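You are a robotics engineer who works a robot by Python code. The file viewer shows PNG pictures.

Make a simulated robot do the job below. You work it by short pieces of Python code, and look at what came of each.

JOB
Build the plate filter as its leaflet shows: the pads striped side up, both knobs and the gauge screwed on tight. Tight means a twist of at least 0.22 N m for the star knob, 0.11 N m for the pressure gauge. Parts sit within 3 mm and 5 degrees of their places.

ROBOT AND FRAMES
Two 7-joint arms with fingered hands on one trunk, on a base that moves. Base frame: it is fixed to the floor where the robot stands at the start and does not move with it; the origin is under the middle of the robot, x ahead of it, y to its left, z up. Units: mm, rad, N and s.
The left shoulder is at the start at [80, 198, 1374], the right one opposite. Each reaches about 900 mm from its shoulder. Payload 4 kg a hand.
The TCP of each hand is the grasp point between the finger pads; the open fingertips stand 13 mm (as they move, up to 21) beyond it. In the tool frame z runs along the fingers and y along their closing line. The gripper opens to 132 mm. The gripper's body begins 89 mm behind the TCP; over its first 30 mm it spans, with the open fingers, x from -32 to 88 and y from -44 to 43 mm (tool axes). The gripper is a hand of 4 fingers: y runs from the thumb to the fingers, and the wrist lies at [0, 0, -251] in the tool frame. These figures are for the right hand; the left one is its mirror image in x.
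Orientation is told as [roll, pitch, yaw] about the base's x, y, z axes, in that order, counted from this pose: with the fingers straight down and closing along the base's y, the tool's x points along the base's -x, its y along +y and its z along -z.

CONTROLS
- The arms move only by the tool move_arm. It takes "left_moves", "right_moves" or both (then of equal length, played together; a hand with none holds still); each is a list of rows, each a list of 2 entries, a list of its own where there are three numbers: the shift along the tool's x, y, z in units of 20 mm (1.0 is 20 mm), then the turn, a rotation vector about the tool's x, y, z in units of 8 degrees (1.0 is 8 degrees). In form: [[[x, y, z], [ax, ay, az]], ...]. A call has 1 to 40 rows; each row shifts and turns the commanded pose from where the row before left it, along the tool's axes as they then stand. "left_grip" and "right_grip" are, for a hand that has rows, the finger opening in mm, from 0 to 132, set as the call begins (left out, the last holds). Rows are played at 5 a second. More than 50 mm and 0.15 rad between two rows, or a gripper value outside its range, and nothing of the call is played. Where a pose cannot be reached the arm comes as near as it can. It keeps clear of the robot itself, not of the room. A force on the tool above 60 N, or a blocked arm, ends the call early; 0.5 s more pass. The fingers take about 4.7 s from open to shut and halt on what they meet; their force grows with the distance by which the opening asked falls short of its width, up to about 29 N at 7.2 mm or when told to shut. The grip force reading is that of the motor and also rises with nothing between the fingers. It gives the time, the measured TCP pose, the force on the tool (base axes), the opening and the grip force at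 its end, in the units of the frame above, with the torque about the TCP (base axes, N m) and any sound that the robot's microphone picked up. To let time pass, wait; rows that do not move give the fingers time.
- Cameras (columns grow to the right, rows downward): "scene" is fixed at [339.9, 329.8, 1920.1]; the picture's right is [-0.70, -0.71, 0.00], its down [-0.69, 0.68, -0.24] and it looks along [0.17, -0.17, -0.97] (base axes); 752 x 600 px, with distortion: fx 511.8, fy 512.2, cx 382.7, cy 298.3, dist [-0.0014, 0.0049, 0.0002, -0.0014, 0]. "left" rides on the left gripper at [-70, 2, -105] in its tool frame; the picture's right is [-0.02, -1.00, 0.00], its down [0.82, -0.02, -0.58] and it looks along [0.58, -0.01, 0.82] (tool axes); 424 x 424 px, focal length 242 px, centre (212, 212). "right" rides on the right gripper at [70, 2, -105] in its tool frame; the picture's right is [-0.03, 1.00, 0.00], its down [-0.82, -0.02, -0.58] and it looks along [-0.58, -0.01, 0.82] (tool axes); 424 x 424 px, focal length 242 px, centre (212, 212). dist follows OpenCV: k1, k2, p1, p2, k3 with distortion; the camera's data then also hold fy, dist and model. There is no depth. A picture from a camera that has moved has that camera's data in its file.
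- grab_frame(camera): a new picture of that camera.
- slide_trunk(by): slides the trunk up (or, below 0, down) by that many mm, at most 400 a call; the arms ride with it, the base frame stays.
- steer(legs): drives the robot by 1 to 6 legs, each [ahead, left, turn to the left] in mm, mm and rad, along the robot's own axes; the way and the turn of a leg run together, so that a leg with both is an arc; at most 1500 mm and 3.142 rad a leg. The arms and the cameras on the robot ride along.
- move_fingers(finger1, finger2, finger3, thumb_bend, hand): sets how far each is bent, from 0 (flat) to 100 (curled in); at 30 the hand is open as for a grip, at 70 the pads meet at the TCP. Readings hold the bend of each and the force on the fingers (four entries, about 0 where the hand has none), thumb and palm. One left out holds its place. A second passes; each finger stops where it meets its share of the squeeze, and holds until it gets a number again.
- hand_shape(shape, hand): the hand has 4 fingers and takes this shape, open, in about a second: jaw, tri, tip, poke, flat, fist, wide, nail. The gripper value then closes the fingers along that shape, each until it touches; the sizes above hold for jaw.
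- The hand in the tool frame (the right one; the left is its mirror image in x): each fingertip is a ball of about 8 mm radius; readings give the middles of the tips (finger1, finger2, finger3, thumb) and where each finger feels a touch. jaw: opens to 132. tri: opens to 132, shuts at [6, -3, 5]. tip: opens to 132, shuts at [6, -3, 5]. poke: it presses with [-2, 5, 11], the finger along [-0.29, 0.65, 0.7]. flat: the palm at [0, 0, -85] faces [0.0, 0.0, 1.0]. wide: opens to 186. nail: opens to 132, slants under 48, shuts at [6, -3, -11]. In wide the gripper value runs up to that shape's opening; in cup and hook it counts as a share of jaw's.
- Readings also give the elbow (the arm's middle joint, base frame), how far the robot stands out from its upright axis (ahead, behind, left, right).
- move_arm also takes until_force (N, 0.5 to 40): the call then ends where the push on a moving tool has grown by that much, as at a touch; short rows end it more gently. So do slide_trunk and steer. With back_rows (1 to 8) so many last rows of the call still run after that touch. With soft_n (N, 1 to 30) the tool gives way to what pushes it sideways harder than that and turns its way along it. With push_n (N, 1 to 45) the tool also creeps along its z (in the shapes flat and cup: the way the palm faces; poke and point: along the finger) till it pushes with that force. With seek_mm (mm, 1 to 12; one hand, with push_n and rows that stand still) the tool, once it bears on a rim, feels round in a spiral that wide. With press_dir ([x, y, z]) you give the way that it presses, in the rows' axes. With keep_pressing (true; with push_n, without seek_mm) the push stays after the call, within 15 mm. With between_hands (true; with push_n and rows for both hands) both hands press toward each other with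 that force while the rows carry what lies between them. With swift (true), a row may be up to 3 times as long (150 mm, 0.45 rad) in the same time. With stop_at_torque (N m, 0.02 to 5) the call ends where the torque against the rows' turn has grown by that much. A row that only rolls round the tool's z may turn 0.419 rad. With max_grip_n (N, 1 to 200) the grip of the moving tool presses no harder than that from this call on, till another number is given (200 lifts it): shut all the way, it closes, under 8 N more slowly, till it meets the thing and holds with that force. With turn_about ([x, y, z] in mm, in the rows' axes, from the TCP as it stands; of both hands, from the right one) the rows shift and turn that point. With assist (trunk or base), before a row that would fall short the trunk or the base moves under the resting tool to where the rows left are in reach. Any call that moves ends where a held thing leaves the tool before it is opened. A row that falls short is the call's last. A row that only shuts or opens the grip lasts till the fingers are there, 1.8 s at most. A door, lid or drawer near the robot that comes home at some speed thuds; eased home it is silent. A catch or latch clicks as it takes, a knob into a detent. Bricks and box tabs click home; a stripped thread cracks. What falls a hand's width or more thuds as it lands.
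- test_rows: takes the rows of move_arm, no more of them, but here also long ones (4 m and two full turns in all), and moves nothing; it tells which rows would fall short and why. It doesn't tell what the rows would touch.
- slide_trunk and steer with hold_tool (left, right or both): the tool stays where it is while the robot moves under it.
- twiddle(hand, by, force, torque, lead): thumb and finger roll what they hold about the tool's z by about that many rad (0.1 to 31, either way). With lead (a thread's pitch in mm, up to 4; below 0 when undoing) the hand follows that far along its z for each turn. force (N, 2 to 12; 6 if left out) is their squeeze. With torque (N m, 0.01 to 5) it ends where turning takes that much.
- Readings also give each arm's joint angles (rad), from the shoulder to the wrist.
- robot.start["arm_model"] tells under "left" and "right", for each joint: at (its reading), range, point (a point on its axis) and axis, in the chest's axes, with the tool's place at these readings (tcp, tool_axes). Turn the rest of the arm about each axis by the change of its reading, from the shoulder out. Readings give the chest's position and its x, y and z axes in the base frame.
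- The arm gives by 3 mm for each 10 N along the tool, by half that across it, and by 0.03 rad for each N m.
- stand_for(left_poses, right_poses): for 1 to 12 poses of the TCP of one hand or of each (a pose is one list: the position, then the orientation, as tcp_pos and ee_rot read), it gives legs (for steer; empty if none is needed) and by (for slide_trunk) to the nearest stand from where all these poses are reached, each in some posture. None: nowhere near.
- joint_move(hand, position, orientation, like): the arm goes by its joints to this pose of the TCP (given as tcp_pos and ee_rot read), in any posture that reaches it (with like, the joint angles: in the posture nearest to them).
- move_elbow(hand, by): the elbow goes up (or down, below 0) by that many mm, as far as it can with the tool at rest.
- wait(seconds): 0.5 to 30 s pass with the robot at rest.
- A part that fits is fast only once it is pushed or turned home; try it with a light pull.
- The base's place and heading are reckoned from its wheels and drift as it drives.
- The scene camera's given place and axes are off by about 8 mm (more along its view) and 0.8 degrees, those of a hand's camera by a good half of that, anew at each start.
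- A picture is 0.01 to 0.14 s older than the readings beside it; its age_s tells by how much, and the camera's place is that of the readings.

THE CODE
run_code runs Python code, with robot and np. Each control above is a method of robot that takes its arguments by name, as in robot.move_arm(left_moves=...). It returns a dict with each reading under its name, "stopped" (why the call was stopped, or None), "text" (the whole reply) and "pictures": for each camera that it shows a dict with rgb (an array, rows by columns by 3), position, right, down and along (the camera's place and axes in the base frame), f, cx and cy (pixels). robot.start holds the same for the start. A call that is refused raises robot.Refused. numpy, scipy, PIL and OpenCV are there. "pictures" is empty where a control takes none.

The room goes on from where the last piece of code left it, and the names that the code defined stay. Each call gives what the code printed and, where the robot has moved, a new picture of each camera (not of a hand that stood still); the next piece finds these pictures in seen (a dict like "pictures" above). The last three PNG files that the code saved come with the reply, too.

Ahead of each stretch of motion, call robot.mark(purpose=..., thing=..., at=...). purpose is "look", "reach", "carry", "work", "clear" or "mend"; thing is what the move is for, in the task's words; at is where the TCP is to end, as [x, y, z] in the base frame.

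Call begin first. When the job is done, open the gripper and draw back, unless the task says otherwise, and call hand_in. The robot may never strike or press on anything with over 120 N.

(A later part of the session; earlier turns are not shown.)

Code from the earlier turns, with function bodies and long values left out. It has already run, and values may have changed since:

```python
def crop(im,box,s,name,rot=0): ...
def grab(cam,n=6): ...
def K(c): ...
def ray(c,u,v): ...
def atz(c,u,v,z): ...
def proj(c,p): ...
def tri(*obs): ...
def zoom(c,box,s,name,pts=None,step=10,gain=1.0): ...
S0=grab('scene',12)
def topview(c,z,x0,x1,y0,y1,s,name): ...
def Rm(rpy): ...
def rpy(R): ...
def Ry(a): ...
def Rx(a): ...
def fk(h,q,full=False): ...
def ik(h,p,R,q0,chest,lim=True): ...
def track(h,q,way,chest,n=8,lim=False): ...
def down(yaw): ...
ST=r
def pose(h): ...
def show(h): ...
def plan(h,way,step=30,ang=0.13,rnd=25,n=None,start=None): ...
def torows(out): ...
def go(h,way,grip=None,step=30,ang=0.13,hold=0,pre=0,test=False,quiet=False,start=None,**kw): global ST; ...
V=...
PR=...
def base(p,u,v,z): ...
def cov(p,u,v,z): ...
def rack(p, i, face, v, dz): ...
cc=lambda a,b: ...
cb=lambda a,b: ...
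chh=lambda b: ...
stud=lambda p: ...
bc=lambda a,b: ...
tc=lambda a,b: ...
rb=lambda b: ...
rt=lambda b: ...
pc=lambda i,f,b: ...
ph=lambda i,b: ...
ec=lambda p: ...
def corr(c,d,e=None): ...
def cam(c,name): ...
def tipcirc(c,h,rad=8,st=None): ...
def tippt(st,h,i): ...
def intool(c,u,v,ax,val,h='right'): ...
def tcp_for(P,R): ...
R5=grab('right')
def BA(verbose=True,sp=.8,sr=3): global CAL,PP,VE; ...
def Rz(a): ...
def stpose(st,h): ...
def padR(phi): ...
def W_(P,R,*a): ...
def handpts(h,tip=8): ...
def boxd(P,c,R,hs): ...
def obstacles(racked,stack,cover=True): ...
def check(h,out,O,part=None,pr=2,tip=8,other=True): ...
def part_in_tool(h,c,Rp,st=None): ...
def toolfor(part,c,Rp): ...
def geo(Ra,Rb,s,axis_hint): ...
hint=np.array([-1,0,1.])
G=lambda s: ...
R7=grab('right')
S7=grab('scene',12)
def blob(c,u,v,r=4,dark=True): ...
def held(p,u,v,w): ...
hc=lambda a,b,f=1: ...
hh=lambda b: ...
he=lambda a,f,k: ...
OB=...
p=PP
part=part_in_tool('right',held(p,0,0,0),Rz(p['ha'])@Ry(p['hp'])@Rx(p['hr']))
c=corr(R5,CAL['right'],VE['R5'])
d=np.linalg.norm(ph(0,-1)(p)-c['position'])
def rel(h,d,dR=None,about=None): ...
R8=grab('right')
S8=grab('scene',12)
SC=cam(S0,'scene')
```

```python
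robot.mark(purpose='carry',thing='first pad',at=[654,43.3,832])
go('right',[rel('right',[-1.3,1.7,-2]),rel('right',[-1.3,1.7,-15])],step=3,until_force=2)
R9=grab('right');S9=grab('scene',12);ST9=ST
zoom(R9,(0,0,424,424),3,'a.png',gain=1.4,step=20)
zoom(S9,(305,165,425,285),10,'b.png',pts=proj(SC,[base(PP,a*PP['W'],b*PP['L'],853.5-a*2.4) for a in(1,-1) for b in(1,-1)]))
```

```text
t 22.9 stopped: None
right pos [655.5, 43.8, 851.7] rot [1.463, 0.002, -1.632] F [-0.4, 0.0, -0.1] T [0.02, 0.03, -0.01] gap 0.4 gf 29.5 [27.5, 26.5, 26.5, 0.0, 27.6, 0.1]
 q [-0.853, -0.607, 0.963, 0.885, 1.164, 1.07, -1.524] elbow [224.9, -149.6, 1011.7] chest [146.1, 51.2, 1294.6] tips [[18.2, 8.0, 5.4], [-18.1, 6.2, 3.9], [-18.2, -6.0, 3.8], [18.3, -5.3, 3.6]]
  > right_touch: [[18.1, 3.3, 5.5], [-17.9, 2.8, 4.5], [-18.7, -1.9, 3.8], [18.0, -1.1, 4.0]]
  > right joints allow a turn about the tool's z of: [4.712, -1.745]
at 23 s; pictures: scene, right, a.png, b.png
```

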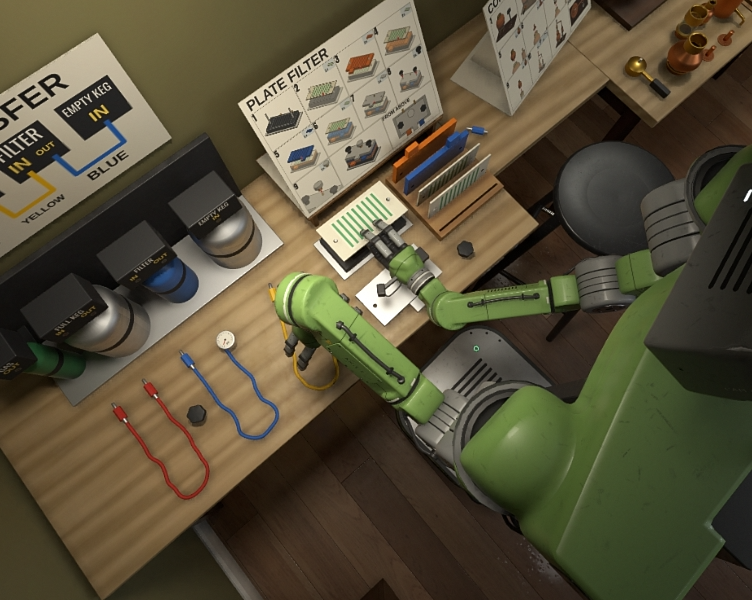

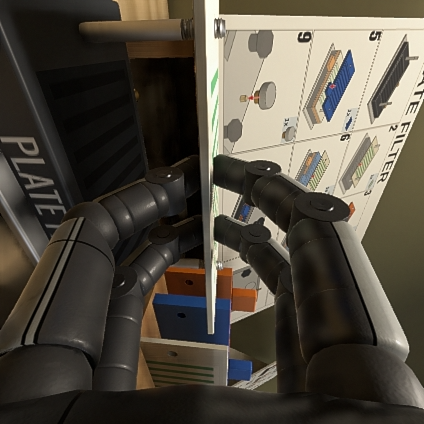

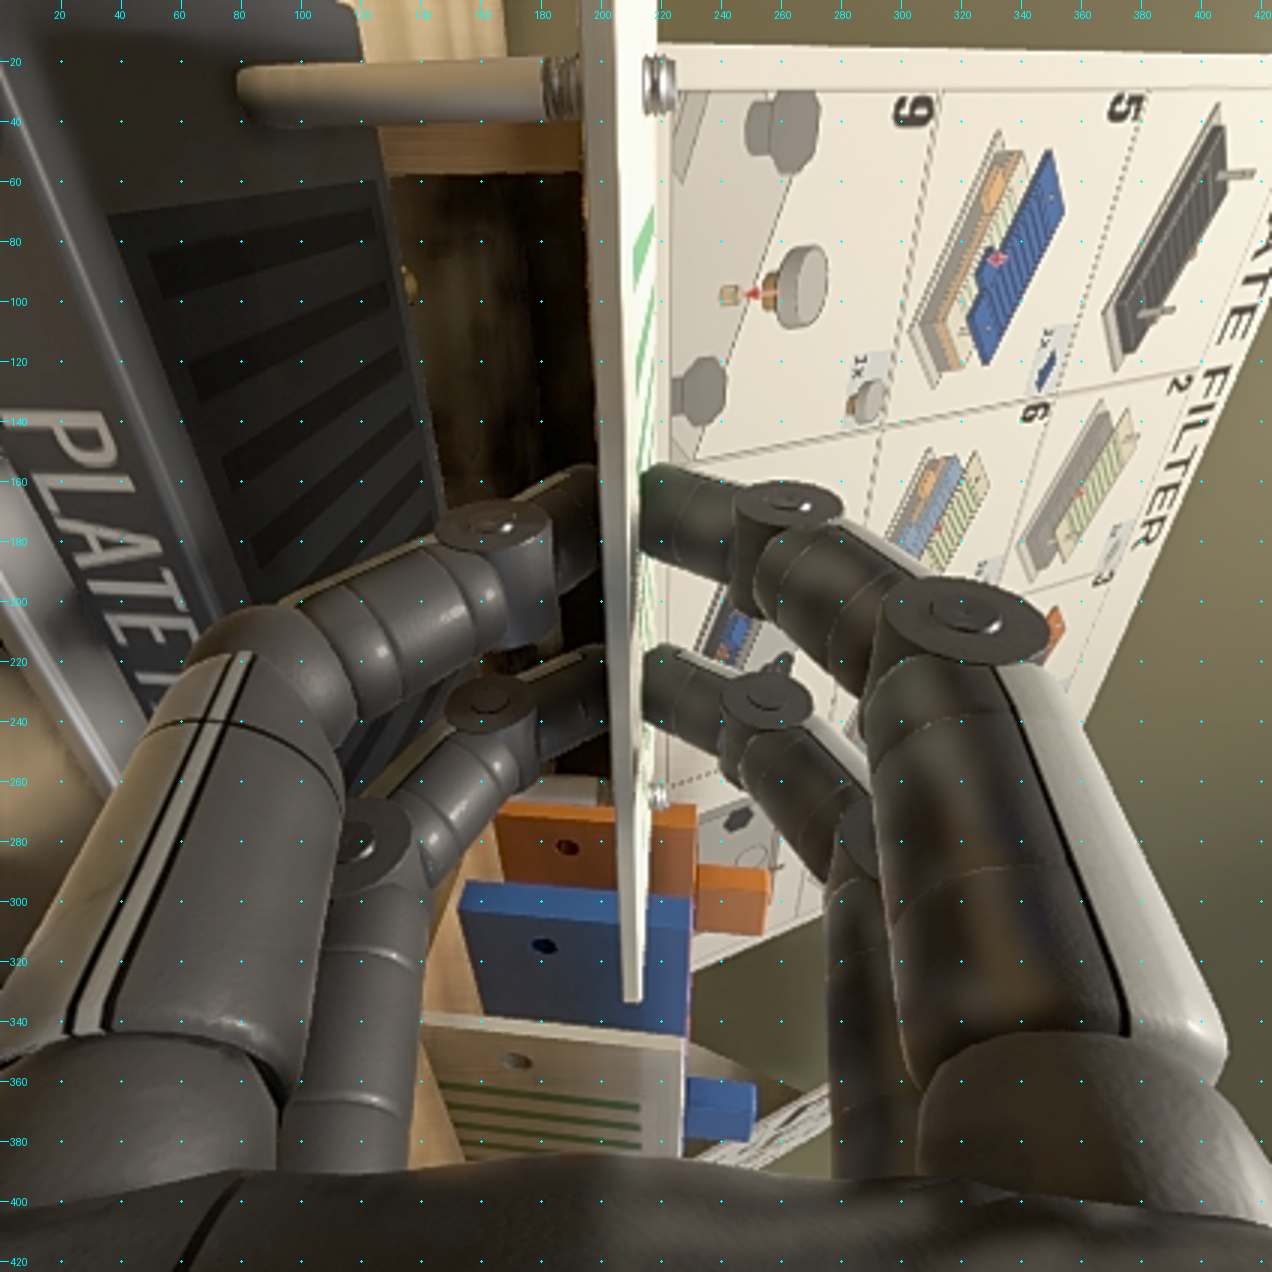

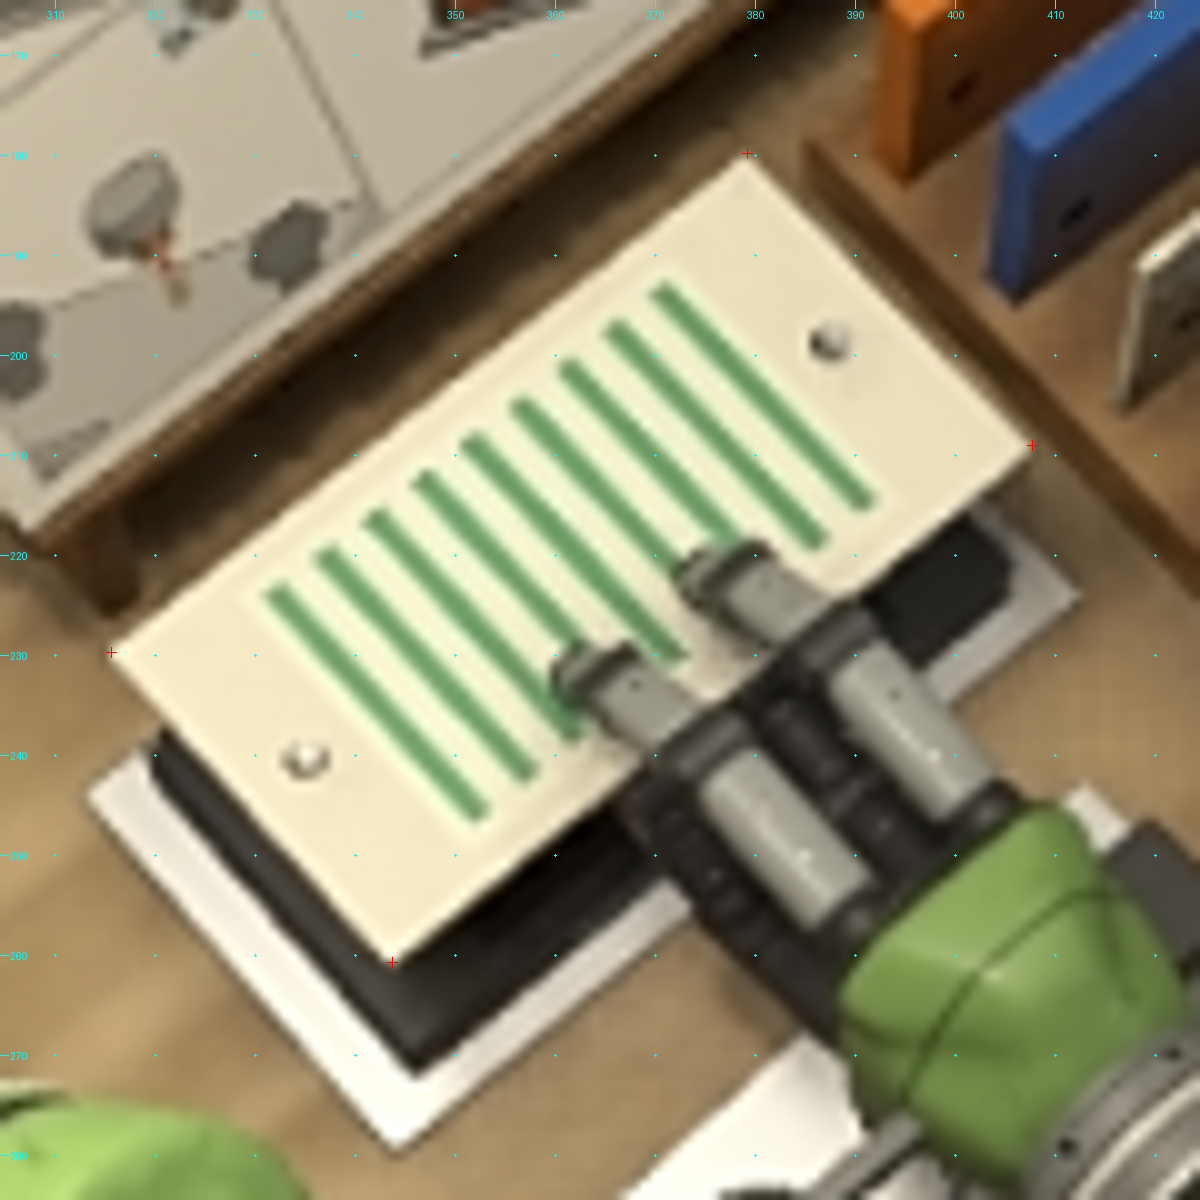

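```python
c7=corr(R7,CAL['right'],VE['R7'])
LB,e=tri((SC,307.5,217.7),(c7,167.3,9.2));print(LB,e)
o,d1=ray(c7,167.3,9.2);_,d2=ray(c7,423,15.2);n=np.cross(d1,d2);o2,d=ray(SC,238.5,104);LT=o2+d*((o-o2)@n)/(d@n);print(LT)
print('digit1',tri((SC,254.3,118.5),(c7,397,31)),'digit5',tri((SC,275,154),(c7,338,32)),'digit9',tri((SC,294.3,186.5),(c7,263.5,32.5)))
print(atz(SC,443,113,LB[2]))
c9=cam(R9,'right')
print('orange tab',tri((SC,404.7,148.3),(c7,227,284)),tri((SC,407.8,152),(c7,226,291.5)),tri((SC,418,144.3),(c7,225.3,306.2)))
print('blue tab',tri((SC,446.3,137.7),(c7,224.3,355.3)),tri((SC,449.3,141.7),(c7,222.7,364)),tri((SC,459.3,133.8),(c7,222.5,375)))
print(rack(PP,4,0,0,0),rack(PP,3,0,0,0))
```

```text
[781.16 122.05 845.87] [0.0, 0.0]
[ 925.36  112.47 1108.98]
digit1 (array([ 908.65,  100.53, 1070.02]), [0.5, 0.5]) digit5 (array([867.88, 103.33, 995.35]), [1.1, 1.1]) digit9 (array([824.18, 106.46, 919.19]), [1.3, 1.3])
[ 752.43 -294.37  845.87]
orange tab (array([ 731.15, -137.81,  896.27]), [0.2, 0.2]) (array([ 719.9 , -136.49,  895.74]), [0.2, 0.2]) (array([ 717.98, -166.74,  895.28]), [0.3, 0.3])
blue tab (array([ 683.55, -224.12,  896.9 ]), [0.5, 0.5]) (array([ 672.44, -222.28,  895.59]), [0.3, 0.3]) (array([ 670.19, -253.2 ,  895.63]), [0.4, 0.4])
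[ 721.38 -197.41  866.08] [ 679.94 -194.4   866.08]
at 23 s; pictures: none, as the robot has not moved
```

```python
def obstacles(racked,stack,cover=True):
    p=PP;O={'table':([700,300,661],Rz(-4),[255,630,100])}
    for i in racked:
        O['rack%d'%i]=(rack(p,i,0,0,-50),Rz(-4),[2 if i<3 else 6,95,50])
        if i>2: O['tab%d'%i]=(rack(p,i,0,45 if i==4 else -45,15),Rz(-4),[6,15,15])
    O['rack']=(rack(p,2,0,0,-94),Rz(-4),[104,104,12])
    O['stack']=(base(p,0,0,(760+stack)/2),Rz(p['ba']),[50,95,(stack-760)/2])
    for b in(1,-1): O['rod%d'%b]=(base(p,0,b*p['H'],818),np.eye(3),[4,4,40])
    if cover: O['cover']=(cov(p,0,0,7),Rz(p['ca']),[50,95,7]);O['stud']=(cov(p,22,0,13),np.eye(3),[5,5,13])
    O['knob']=([487,-101,780],np.eye(3),[21,21,19])
    Rl=Rz(-4)@Ry(28.8);O['leaflet']=(np.array([766.8,-86.2,845.9])+Rl@[4,0,150],Rl,[4,210,152])
    return O
hl=base(PP,0,0,851.3)
w=[rel('right',[0,0,-24],Rz(-4)@Ry(5)@Rz(4),hl)]
check('right',plan('right',w,step=6),obstacles([1,2,3,4],790),tip=14)
robot.mark(purpose='carry',thing='first pad',at=w[0][0].tolist())
go('right',w,step=5,until_force=4)
```

```text
0 [656.  44. 852.]  hand:stack 22 [-0.85 -0.61  0.96  0.88  1.16  1.06 -1.52] 0.0
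1 [656.  44. 846.]  hand:stack 18 [-0.84 -0.61  0.97  0.88  1.19  1.05 -1.53] 0.0
2 [656.  44. 841.]  hand:stack 13 [-0.84 -0.61  0.97  0.87  1.22  1.04 -1.54] 0.0
3 [656.  44. 836.]  hand:stack 9 [-0.84 -0.61  0.98  0.86  1.25  1.03 -1.55] 0.0
4 [656.  44. 831.]  hand:stack 6 [-0.84 -0.61  0.98  0.86  1.27  1.02 -1.56] 0.0
t 24.3 stopped: stopped in row 5 (right hand): the force on the tool changed by as much as was asked; the commanded pose now lies on the row's line, as far along as the tool got
right pos [654.9, 43.2, 840.9] rot [1.421, 0.001, -1.632] F [0.1, 1.9, -1.5] T [0.04, -0.01, 0.03] gap 0.4 gf 29.2 [27.6, 26.3, 26.6, 0.0, 27.7, 0.0]
 q [-0.848, -0.611, 0.974, 0.874, 1.211, 1.051, -1.541] elbow [223.3, -149.2, 1012.7] chest [146.2, 51.4, 1294.6] tips [[18.2, 8.0, 5.4], [-18.1, 6.2, 3.9], [-18.2, -6.0, 3.8], [18.3, -5.3, 3.6]]
  > right_touch: [[19.0, 3.0, 5.3], [-18.2, 3.1, 4.5], [-18.1, -1.6, 4.2], [18.0, -1.0, 4.5]]
  > right joints allow a turn about the tool's z of: [4.712, -1.745]
  > stopped in row 5 (right hand): the force on the tool changed by as much as was asked; the commanded pose now lies on the row's line, as far along as the tool got
at 24 s; pictures: scene, right
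```

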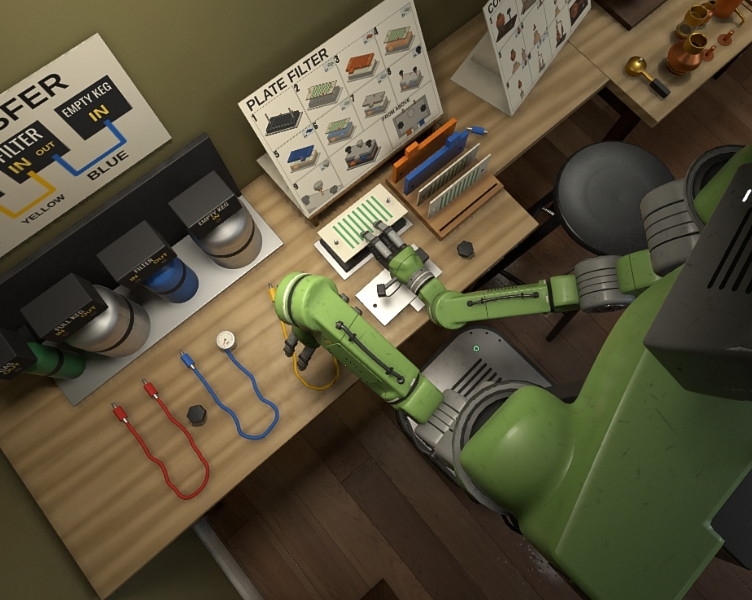

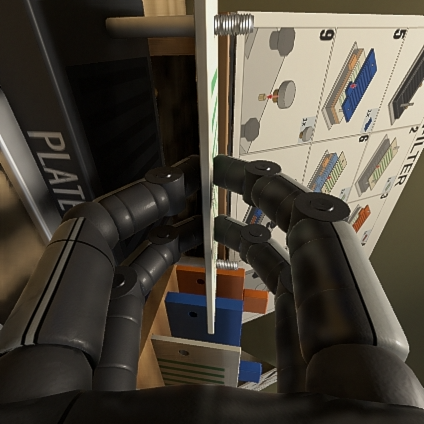

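```python
ux=Rz(-3.8)@np.array([1.,0,0])
robot.mark(purpose='clear',thing='first pad',at=[615,46,831])
d=np.array([0.3,0.7,-10])
go('right',[rel('right',d)+(2.5,),rel('right',d-ux*22+[0,0,-4])+(7,),rel('right',d-ux*42)+(12,)],grip=16)
R10=grab('right');S10=grab('scene',12)
zoom(S10,(305,165,425,285),8,'b.png',pts=proj(SC,[base(PP,a*PP['W'],b*PP['L'],793.8) for a in(1,-1) for b in(1,-1)]))
```

```text
t 26.6 stopped: None
right pos [612.4, 47.5, 834.6] rot [1.423, 0.003, -1.634] F [1.9, 0.1, 2.9] T [0.08, 0.07, -0.04] gap 15.5 gf 0.1 [0.0, 0.2, 0.1, 0.0, 3.1, 0.0]
 q [-0.986, -0.674, 0.974, 0.902, 1.19, 1.211, -1.559] elbow [213.6, -164.1, 1015.6] chest [145.9, 51.0, 1294.6] tips [[18.1, 15.6, 5.5], [-17.6, 15.9, 4.6], [-18.1, -16.0, 5.6], [17.9, -14.1, 4.7]]
  > right_touch: [-, -, -, [18.6, -55.5, -42.0]]
  > right joints allow a turn about the tool's z of: [4.712, -1.571]
at 27 s; pictures: scene, right, b.png
```

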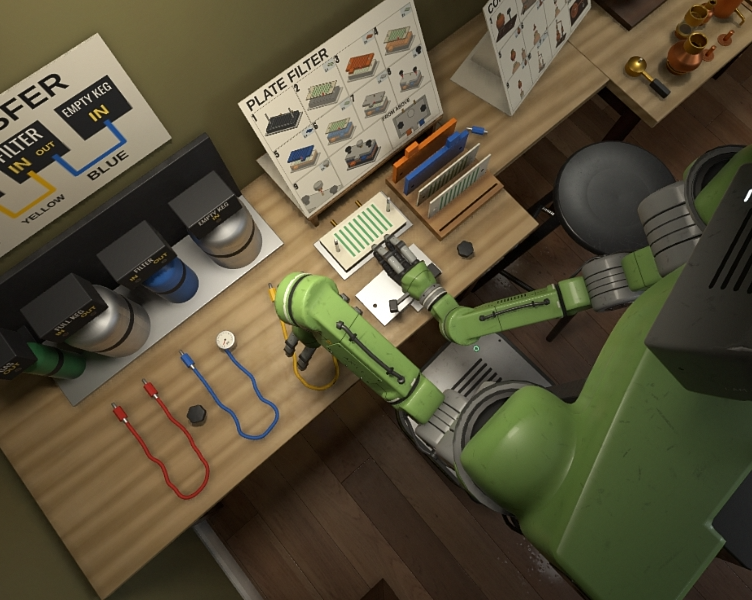

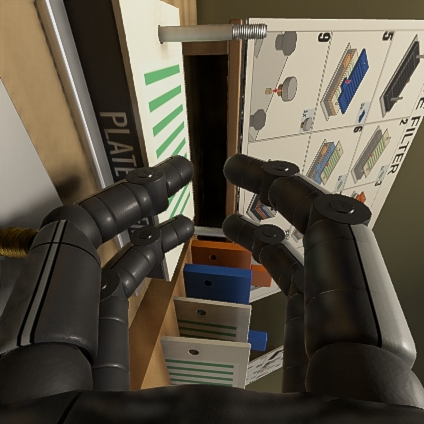

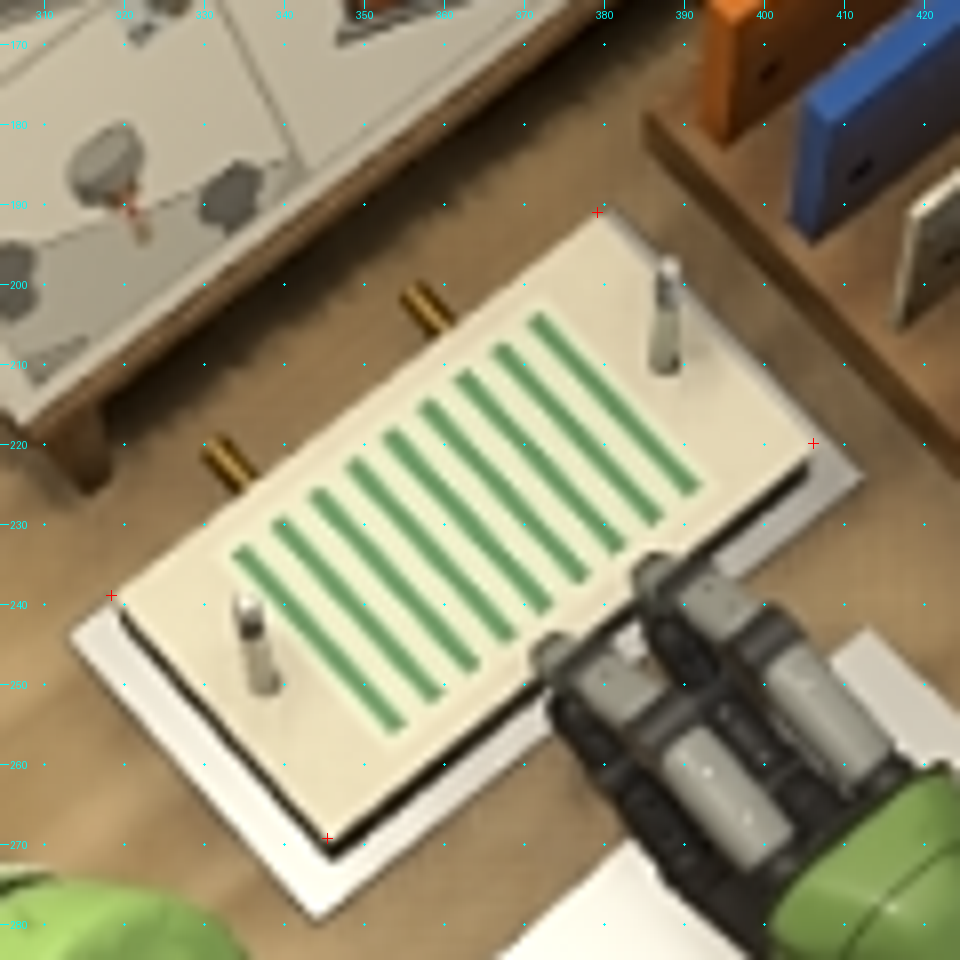

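```python
def handpts(h,tip=8):
    sx=1 if h=='right' else -1;P=[]
    for x in(-18,18):
        for s in(-1,1):
            ch=[(tip,5,8),(tip+16.5*max(0,1-tip/130),-10,9.5),(min(tip+28.5,38+tip*.45),-41,12.5),(33,-95,13)]
            for a,b in zip(ch[:-1],ch[1:]):
                for t in np.linspace(0,1,6):
                    y,z,r=np.array(a)*(1-t)+np.array(b)*t;P.append((x,s*y,z,r))
    P+=[(0,0,-125,46),(0,0,-165,48),(0,0,-205,50),(0,0,-251,60),(70*sx,0,-112,22),(-50*sx,0,-135,22)]
    return np.array(P,float)
Ro=Rz(-4)@Ry(6)@down(90)
Po=rack(PP,4,0,0,0)
p0,Ra=pose('right')
G=lambda s:geo(Ra,Ro,s,-hint)
w=[(p0+[0,0,25],Ra,20),W_((618,30,900),G(.12)),W_((635,-25,955),G(.42)),W_((672,-120,970),G(.75)),W_((712,-188,945),G(.96)),W_(Po+[0,0,50],Ro,20),W_(Po+[0,0,16],Ro,14)]
check('right',plan('right',w),obstacles([1,2,3,4],794),tip=16)
go('right',w,test=True)
check('right',[W_(Po+[0.3,0,-11],Ro)],obstacles([1,2,3],794),tip=16)
check('right',[W_(Po+[0.3,0,-11],Ro)],obstacles([1,2],794),tip=16)
```

```text
0 [612.  48. 835.]  hand:stud -3 [-0.98 -0.68  0.98  0.9   1.19  1.21 -1.56] 0.0
1 [612.  47. 854.]  hand:stud 16 [-0.99 -0.72  1.03  0.95  1.22  1.22 -1.62] 0.0
2 [613.  44. 870.]  hand:stud 34 [-1.   -0.73  1.06  0.97  1.24  1.31 -1.65] 0.0
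3 [613.  38. 884.]  hand:stud 50 [-1.02 -0.7   1.09  0.97  1.25  1.44 -1.67] 0.0
4 [614.  33. 897.]  hand:other 49 [-1.03 -0.67  1.11  0.96  1.25  1.56 -1.69] 0.0
5 [615.  26. 907.]  hand:other 47 [-1.02 -0.63  1.12  0.95  1.25  1.67 -1.69] 0.0
6 [618.  19. 914.]  hand:other 47 [-1.01 -0.58  1.14  0.93  1.24  1.77 -1.69] 0.0
7 [620.  12. 922.]  hand:other 52 [-0.99 -0.53  1.15  0.92  1.24  1.86 -1.69] 0.0
8 [623.   4. 930.]  hand:other 39 [-0.96 -0.49  1.17  0.9   1.23  1.96 -1.69] 0.0
9 [626.  -3. 937.]  hand:other 26 [-0.93 -0.44  1.18  0.88  1.23  2.05 -1.7 ] 0.0
10 [628. -10. 945.]  hand:other 19 [-0.9  -0.4   1.2   0.86  1.22  2.14 -1.7 ] 0.0
11 [631. -17. 953.]  hand:other 19 [-0.86 -0.35  1.22  0.84  1.21  2.22 -1.71] 0.0
12 [634. -26. 958.]  hand:other 27 [-0.81 -0.31  1.24  0.82  1.21  2.3  -1.71] 0.0
13 [639. -38. 960.]  hand:other 36 [-0.76 -0.27  1.25  0.8   1.23  2.36 -1.7 ] 0.0
14 [644. -50. 962.]  hand:other 47 [-0.7  -0.23  1.26  0.78  1.24  2.42 -1.69] 0.0
15 [649. -62. 964.]  hand:other 65 [-0.64 -0.2   1.27  0.77  1.26  2.49 -1.69] 0.0
16 [654. -73. 967.]  hand:rack2 80 [-0.58 -0.16  1.28  0.75  1.28  2.55 -1.68] 0.0
17 [659. -85. 969.]  hand:rack2 80 [-0.51 -0.12  1.28  0.73  1.3   2.61 -1.67] 0.0
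18 [663. -97. 971.]  hand:tab4 81 [-0.45 -0.08  1.29  0.7   1.33  2.66 -1.66] 0.0
19 [ 668. -109.  973.]  hand:tab4 76 [-0.38 -0.04  1.29  0.68  1.36  2.72 -1.66] 0.0
20 [ 674. -121.  972.]  hand:tab4 72 [-0.31  0.01  1.28  0.66  1.39  2.77 -1.64] 0.0
21 [ 682. -135.  968.]  hand:tab4 61 [-0.24  0.06  1.23  0.66  1.45  2.81 -1.61] 0.0
22 [ 690. -148.  964.]  hand:tab4 51 [-0.16  0.12  1.17  0.67  1.5   2.84 -1.58] 0.0
23 [ 698. -162.  959.]  hand:tab4 45 [-0.09  0.18  1.11  0.68  1.58  2.86 -1.53] 0.0
24 [ 705. -175.  954.]  hand:tab4 41 [-0.02  0.24  1.04  0.69  1.67  2.86 -1.47] 0.0
25 [ 713. -187.  946.]  hand:tab4 34 [ 0.04  0.3   0.94  0.73  1.75  2.86 -1.4 ] 0.0
26 [ 719. -194.  931.]  hand:tab4 21 [ 0.08  0.35  0.79  0.8   1.84  2.83 -1.33] 0.0
27 [ 722. -197.  915.]  hand:tab4 11 [ 0.1   0.39  0.68  0.87  1.92  2.78 -1.25] 0.0
28 [ 722. -197.  901.]  hand:tab4 8 [ 0.1   0.4   0.61  0.91  1.97  2.72 -1.2 ] 0.0
29 [ 722. -197.  887.]  hand:tab3 5 [ 0.1   0.41  0.54  0.94  2.02  2.66 -1.15] 0.0
29 every row is in reach
right fingertips at the last pose, as now bent (base frame): [[706.0, -216.0, 880.0], [708.0, -180.0, 880.0], [740.0, -182.0, 877.0], [736.0, -218.0, 877.0]]
0 [ 722. -197.  860.]  hand:tab3 0 [ 0.1   0.32  1.17  0.03  0.66 -2.   -2.51] 0.1
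0 [ 722. -197.  860.]  hand:leaflet 1 [ 0.1   0.32  1.17  0.03  0.66 -2.   -2.51] 0.1
at 27 s; pictures: scene
```

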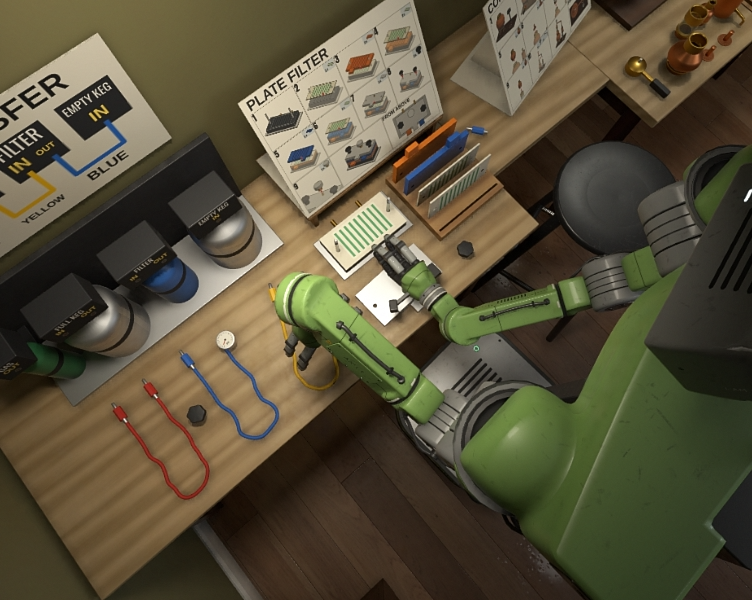

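```python
Po=rack(PP,4,0,5,0)
w=[(p0+[0,-3,25],Ra,20),W_((620,15,897),G(.12)),W_((640,-55,942),G(.42)),W_((675,-135,950),G(.75)),W_((712,-186,935),G(.96)),W_(Po+[0,0,50],Ro,20),W_(Po+[0,0,16],Ro,14)]
check('right',plan('right',w)[::3],obstacles([1,2,3,4],794),tip=16)
robot.mark(purpose='reach',thing='orange plate',at=tcp_for(Po+[0,0,-11],Ro).tolist())
go('right',w)
R11=grab('right');S11=grab('scene');ST11=ST
zoom(R11,(0,0,424,424),3,'a.png',gain=1.5,step=20,pts=proj(cam(R11,'right'),[pc(i,f,b)(PP) for i in(3,4) for f in(1,-1) for b in(1,0.5,0,-.5,-.75)]+[ph(3,-1)(PP)]))
```

```text
0 [612.  48. 835.]  hand:stud -3 [-0.98 -0.68  0.98  0.9   1.19  1.21 -1.56] 0.0
1 [614.  29. 881.]  hand:stud 47 [-1.   -0.73  1.08  0.99  1.25  1.4  -1.65] 0.0
2 [620.   1. 908.]  hand:other 66 [-0.97 -0.63  1.14  0.97  1.26  1.7  -1.66] 0.0
3 [629. -26. 927.]  hand:other 40 [-0.89 -0.52  1.18  0.93  1.27  1.96 -1.65] 0.0
4 [638. -53. 944.]  hand:other 40 [-0.76 -0.4   1.24  0.88  1.28  2.18 -1.66] 0.0
5 [652. -83. 948.]  hand:rack2 57 [-0.61 -0.26  1.25  0.81  1.34  2.37 -1.62] 0.0
6 [ 665. -112.  952.]  hand:tab4 59 [-0.43 -0.12  1.25  0.74  1.42  2.54 -1.59] 0.0
7 [ 682. -142.  952.]  hand:tab4 46 [-0.24  0.03  1.21  0.69  1.53  2.68 -1.53] 0.0
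8 [ 703. -172.  944.]  hand:tab4 30 [-0.04  0.21  1.04  0.7   1.71  2.78 -1.42] 0.0
9 [ 722. -192.  914.]  hand:tab4 8 [ 0.09  0.37  0.74  0.81  1.97  2.72 -1.19] 0.0
t 32.8 stopped: None
right pos [724.2, -193.6, 883.1] rot [0.109, 0.001, 1.498] F [-0.5, 0.0, -0.4] T [-0.01, -0.03, 0.01] gap 15.0 gf 0.1 [0.0, 0.0, 0.0, 0.0, 0.1, 0.0]
 q [0.089, 0.316, 0.843, 0.644, 2.185, 2.457, -0.97] elbow [445.1, -163.8, 1100.0] chest [147.8, 51.2, 1295.0] tips [[18.1, 15.6, 5.5], [-17.6, 15.9, 4.6], [-18.1, -16.0, 5.6], [17.3, -16.0, 5.8]]
  > right joints allow a turn about the tool's z of: [4.189, -2.269]
at 33 s; pictures: scene, right, a.png
```

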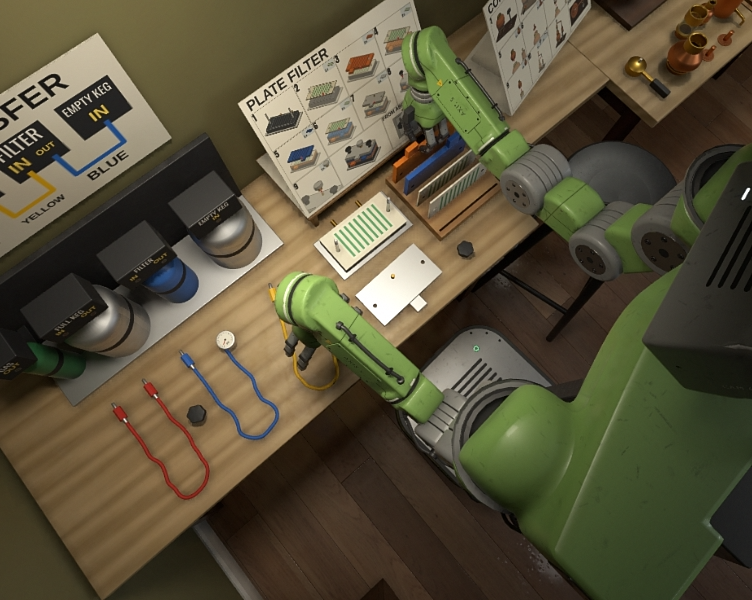

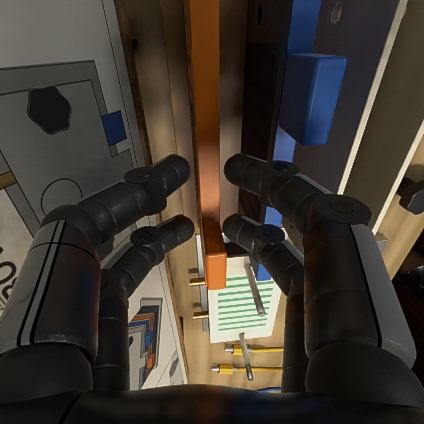

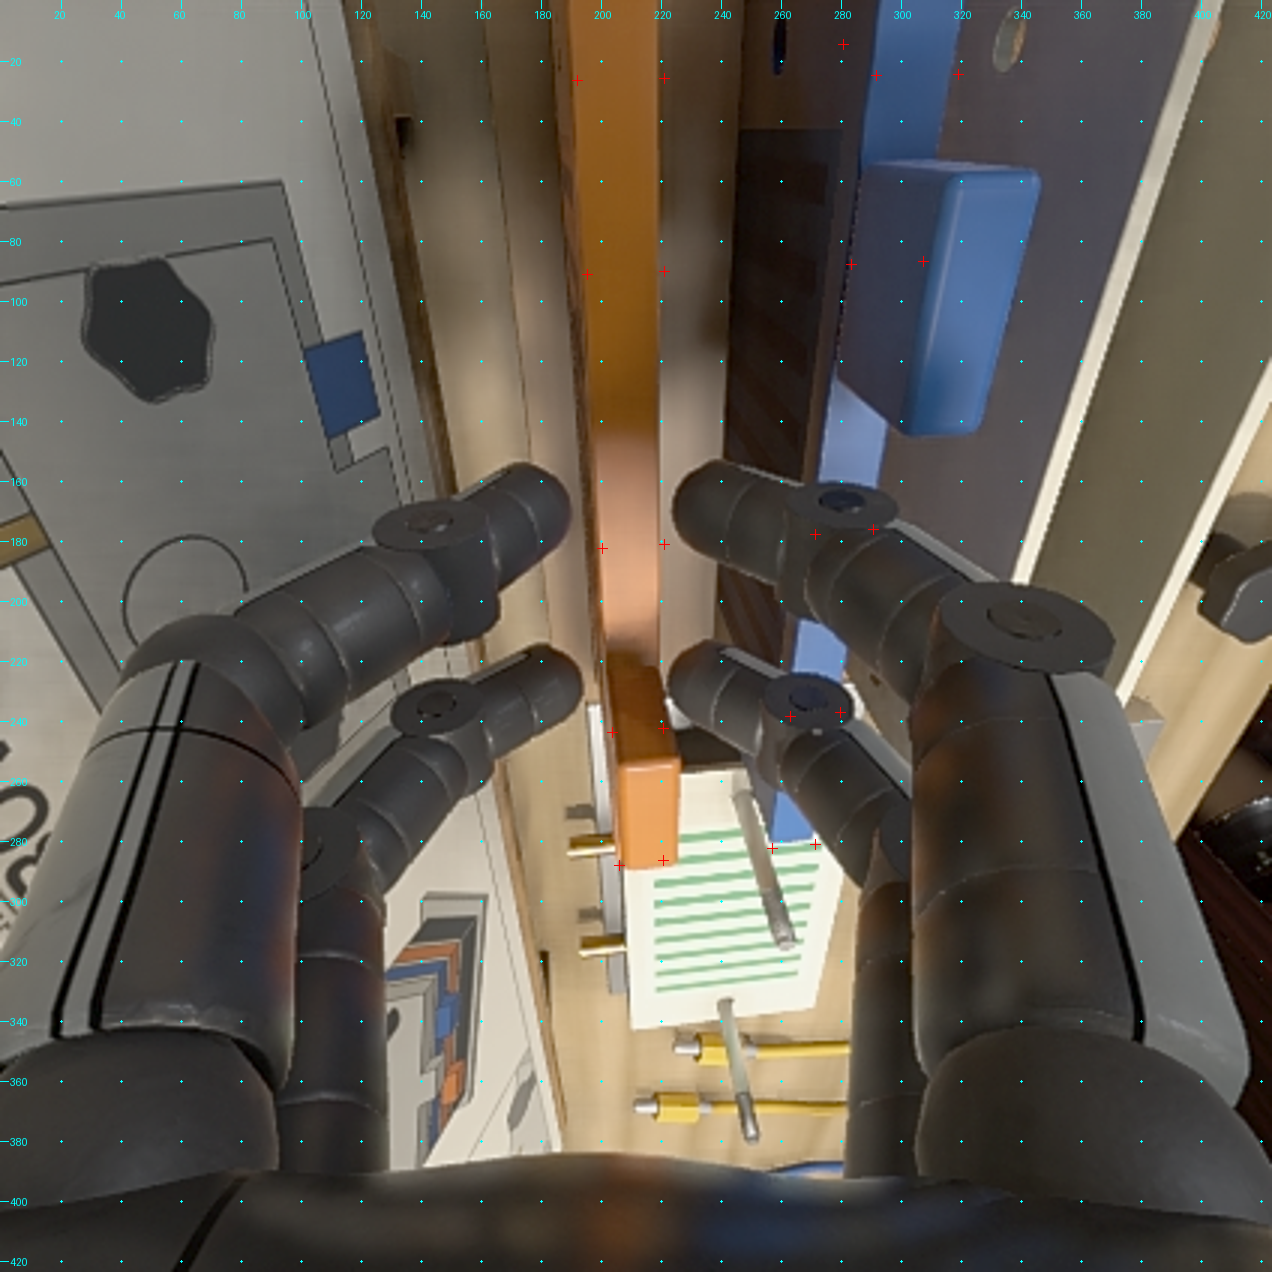

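```python
go('right',[rel('right',[-1.0,0.5,-8]),rel('right',[-1.0,0.5,-23.5])],step=5,until_force=5)
```

```text
t 34.2 stopped: None
right pos [723.6, -193.0, 860.3] rot [0.109, 0.001, 1.498] F [-0.5, 0.2, -0.7] T [0.03, -0.01, 0.0] gap 15.0 gf 0.1 [0.1, 0.0, 0.0, 0.0, 0.0, 0.0]
 q [0.089, 0.325, 0.759, 0.677, 2.244, 2.375, -0.911] elbow [444.9, -168.6, 1087.6] chest [147.6, 51.2, 1295.0] tips [[18.1, 15.6, 5.5], [-17.6, 15.9, 4.6], [-18.1, -16.0, 5.6], [17.3, -16.0, 5.8]]
  > right joints allow a turn about the tool's z of: [4.189, -2.269]
at 34 s; pictures: scene, right
```

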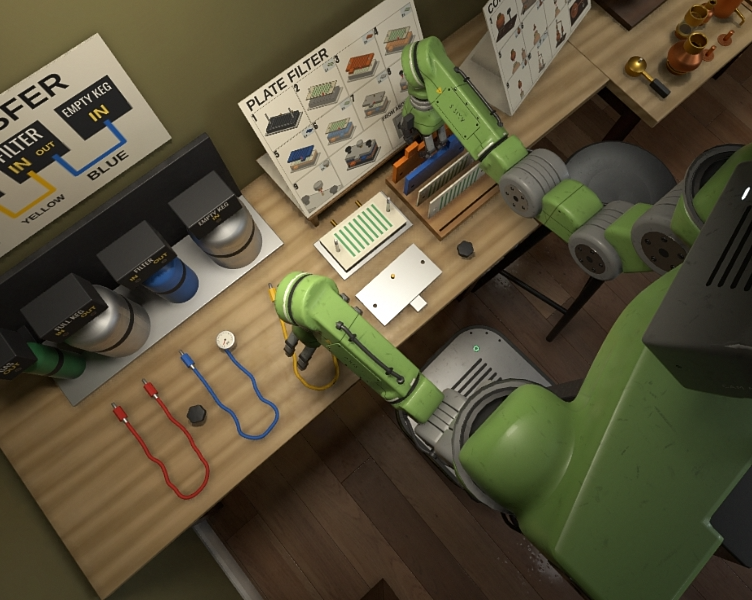

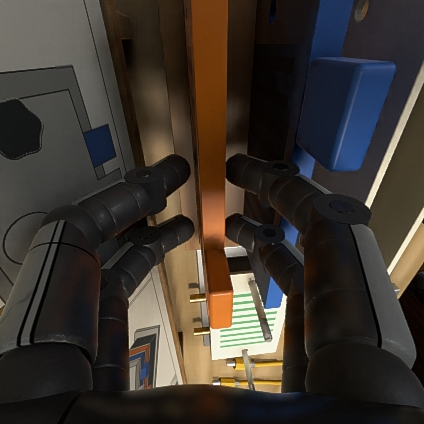

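```python
R12=grab('right');ST12=ST
go('right',[rel('right',[-0.4,0,-1.5])],grip=0,hold=3)
R13=grab('right');ST13=ST
Rpl_rack=Rz(-4)@Ry(90)
part=part_in_tool('right',rack(PP,4,0,0,-PP['W'])+[1,-0.8,0],Rpl_rack);print(part)
pe,Re=toolfor(part,base(PP,0,0,880),Rz(PP['ba'])@Ry(-1))
p0,Ra=pose('right');P0=p0+5*Ra[:,2]
G=lambda s:geo(Ra,Re,s,np.array([0,-1.,0]))
w=[W_(P0+[-.5,0,30],Ra,11),W_((723,-170,925),G(.02)),W_((724,-100,968),G(.1)),W_((698,-5,966),G(.45)),W_((662,38,918),G(.85)),(pe,Re,14)]
check('right',plan('right',w),obstacles([1,2,3],794),part,pr=6,tip=11)
go('right',w,test=True)
zoom(R13,(0,0,424,424),3,'a.png',gain=1.8,step=20)
```

```text
t 35.5 stopped: None
right pos [722.7, -192.8, 856.9] rot [0.106, 0.003, 1.501] F [0.2, -0.4, 0.2] T [-0.07, -0.07, 0.05] gap 6.0 gf 29.0 [27.1, 26.6, 25.4, 0.0, 28.9, 0.1]
 q [0.087, 0.318, 0.757, 0.682, 2.246, 2.37, -0.909] elbow [440.0, -168.5, 1084.8] chest [147.7, 51.2, 1295.0] tips [[18.2, 11.7, 5.1], [-18.2, 12.0, 5.1], [-18.0, -8.4, 5.0], [18.4, -9.2, 4.5]]
  > right_mean force: [0.26, -0.03, 0.41]
  > right_touch: [[17.9, 7.7, 5.2], [-17.7, 7.1, 3.5], [-17.7, -4.5, 4.8], [18.4, -4.5, 4.6]]
  > right joints allow a turn about the tool's z of: [4.189, -2.269]
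(array([ 5.3 , -4.31, 39.95]), array([[-0.  , -1.  ,  0.  ],
       [-0.11,  0.  , -0.99],
       [ 0.99, -0.  , -0.11]]))
0 [ 723. -193.  857.]  hand:rack3 3 part:rack -13 [ 0.09  0.33  0.74  0.68  2.26  2.36 -0.9 ] 0.0
1 [ 723. -193.  867.]  hand:tab3 7 part:rack -13 [ 0.09  0.32  0.78  0.67  2.23  2.4  -0.93] 0.0
2 [ 722. -193.  878.]  hand:tab3 9 part:rack -2 [ 0.09  0.32  0.82  0.66  2.2   2.43 -0.96] 0.0
3 [ 722. -189.  893.]  hand:tab3 16 part:rack 13 [ 0.08  0.3   0.87  0.64  2.17  2.48 -0.98] 0.0
4 [ 723. -177.  916.]  hand:leaflet 35 part:leaflet 29 [ 0.06  0.28  0.96  0.63  2.12  2.54 -1.01] 0.0
5 [ 723. -158.  937.]  hand:leaflet 47 part:leaflet 26 [ 0.02  0.24  1.03  0.64  2.09  2.59 -1.01] 0.0
6 [ 724. -134.  952.]  hand:leaflet 58 part:leaflet 29 [-0.03  0.2   1.08  0.68  2.07  2.61 -0.98] 0.0
7 [ 723. -109.  966.]  hand:leaflet 68 part:leaflet 34 [-0.08  0.16  1.12  0.74  2.05  2.62 -0.94] 0.0
8 [720. -86. 972.]  hand:leaflet 78 part:leaflet 35 [-0.13  0.07  1.13  0.89  2.07  2.57 -0.85] 0.0
9 [713. -65. 972.]  hand:leaflet 87 part:leaflet 34 [-0.2  -0.04  1.09  1.1   2.12  2.46 -0.72] 0.0
10 [707. -44. 971.]  hand:rack3 96 part:leaflet 34 [-0.27 -0.13  1.04  1.28  2.16  2.32 -0.57] 0.0
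11 [700. -22. 971.]  hand:rod-1 95 part:leaflet 35 [-0.36 -0.2   0.98  1.43  2.18  2.17 -0.41] 0.0
12 [694.  -5. 967.]  hand:rod-1 91 part:leaflet 36 [-0.44 -0.26  0.9   1.56  2.19  1.99 -0.25] 0.0
13 [686.   5. 958.]  hand:rod-1 84 part:leaflet 36 [-0.52 -0.33  0.82  1.66  2.19  1.79 -0.08] 0.0
14 [679.  14. 948.]  hand:rod-1 76 part:leaflet 36 [-0.59 -0.39  0.73  1.73  2.16  1.6   0.11] 0.0
15 [671.  22. 938.]  hand:rod-1 71 part:leaflet 38 [-0.67 -0.42  0.64  1.76  2.08  1.42  0.32] 0.0
16 [664.  31. 928.]  hand:rod-1 69 part:leaflet 42 [-0.74 -0.44  0.55  1.76  1.95  1.27  0.55] 0.0
17 [658.  38. 918.]  hand:rod-1 68 part:leaflet 45 [-0.8  -0.43  0.46  1.73  1.79  1.18  0.78] 0.0
18 [655.  41. 905.]  hand:rod1 64 part:rod1 36 [-0.84 -0.4   0.39  1.68  1.64  1.12  0.97] 0.0
19 [652.  44. 892.]  hand:rod1 57 part:rod-1 26 [-0.86 -0.36  0.32  1.62  1.48  1.1   1.15] 0.0
20 [650.  47. 879.]  hand:stack 47 part:rod1 16 [-0.88 -0.32  0.25  1.54  1.31  1.11  1.32] 0.0
20 every row is in reach
right fingertips at the last pose, as now bent (base frame): [[652.0, 28.0, 870.0], [654.0, 64.0, 870.0], [656.0, 64.0, 891.0], [653.0, 28.0, 891.0]]
at 35 s; pictures: scene, right, a.png
```

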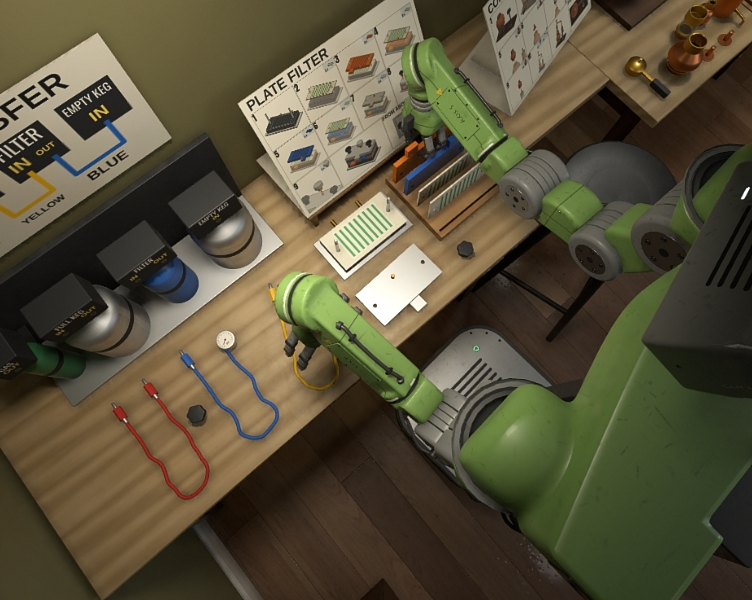

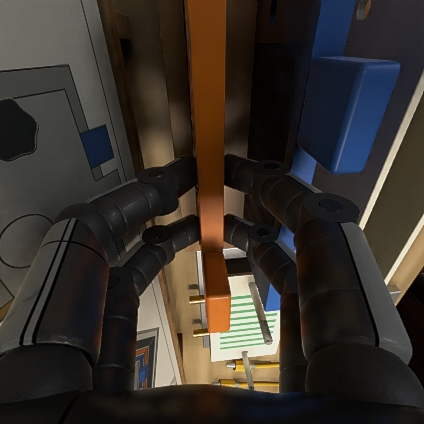

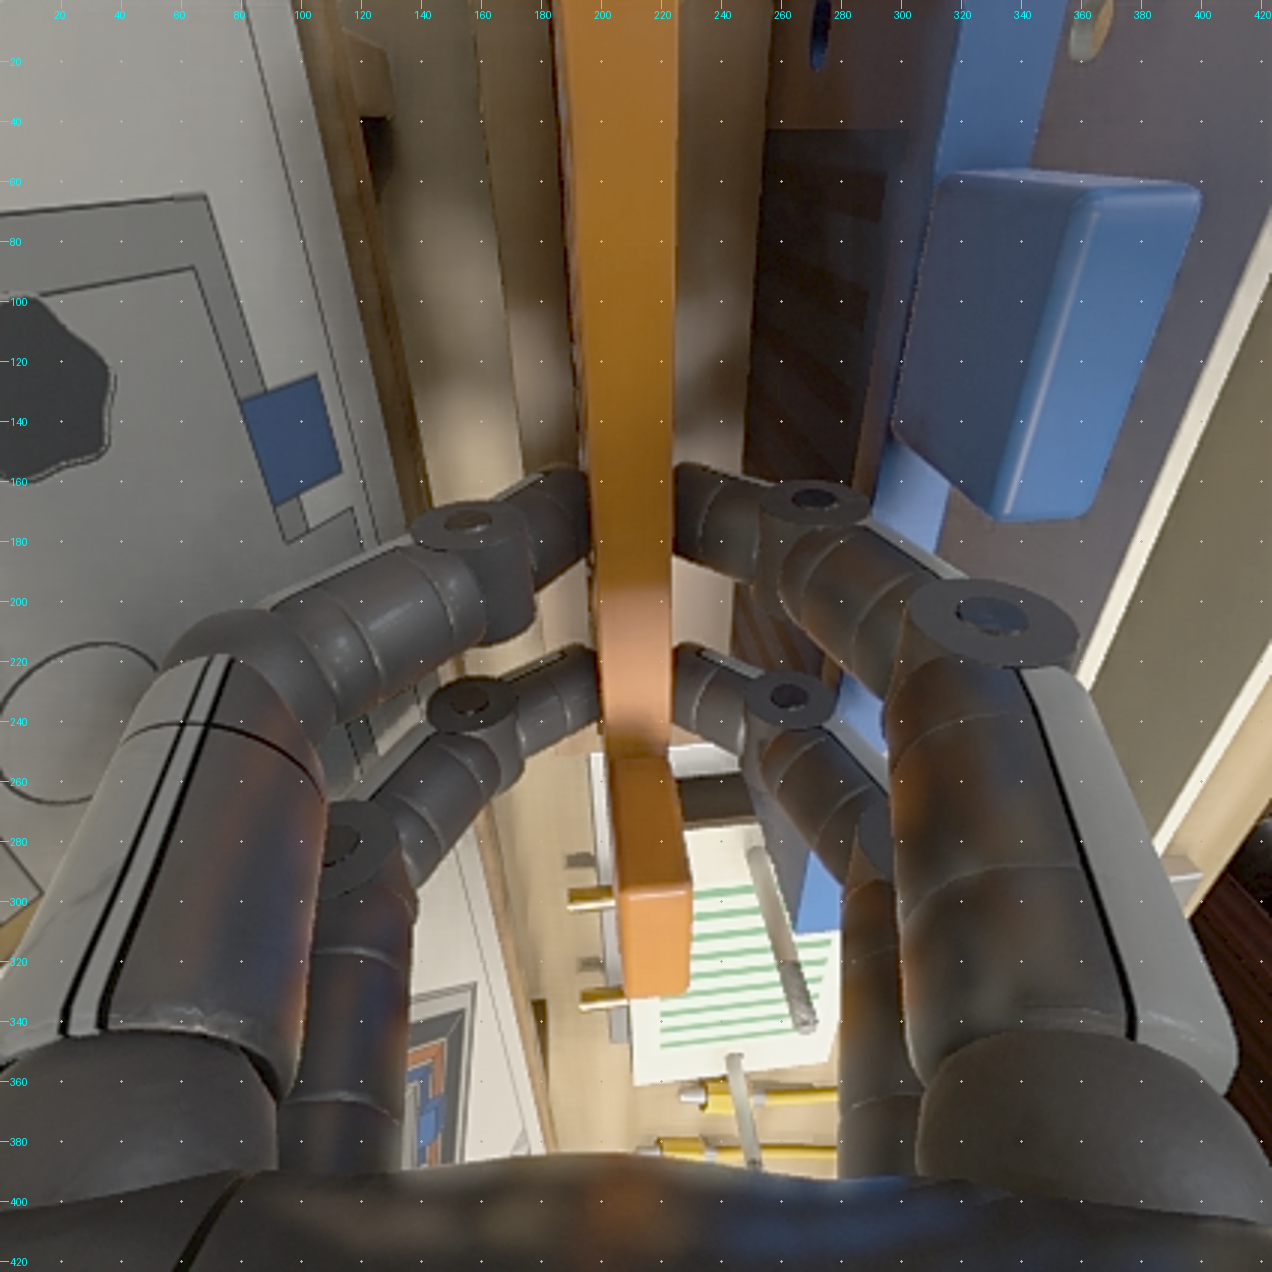

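```python
w[-1]=(pe+[0,0,3],Re,14)
robot.mark(purpose='carry',thing='orange plate',at=(pe+[0,0,-45]).tolist())
go('right',w,step=25,ang=.11)
R14=grab('right');S14=grab('scene',12);ST14=ST
zoom(R14,(0,0,424,424),3,'a.png',step=20,gain=1.5)
zoom(S14,(305,165,425,285),10,'b.png')
```

```text
t 40.5 stopped: None
right pos [649.1, 46.2, 884.2] rot [-1.48, 0.0, 1.505] F [0.9, -0.7, -1.7] T [-0.02, 0.06, 0.02] gap 5.5 gf 29.3 [27.6, 27.8, 26.6, 0.0, 27.2, 0.0]
 q [-0.881, -0.309, 0.218, 1.593, 1.333, 1.107, 1.293] elbow [207.1, -167.7, 967.0] chest [146.6, 50.3, 1295.3] tips [[18.2, 11.7, 5.1], [-18.2, 10.5, 4.5], [-17.2, -9.4, 5.2], [19.1, -8.7, 5.5]]
  > right_touch: [[17.8, 7.1, 5.2], [-18.2, 6.6, 4.7], [-18.8, -4.9, 4.8], [19.4, -5.6, 5.1]]
  > right joints allow a turn about the tool's z of: [1.745, -4.538]
at 41 s; pictures: scene, right, a.png, b.png
```

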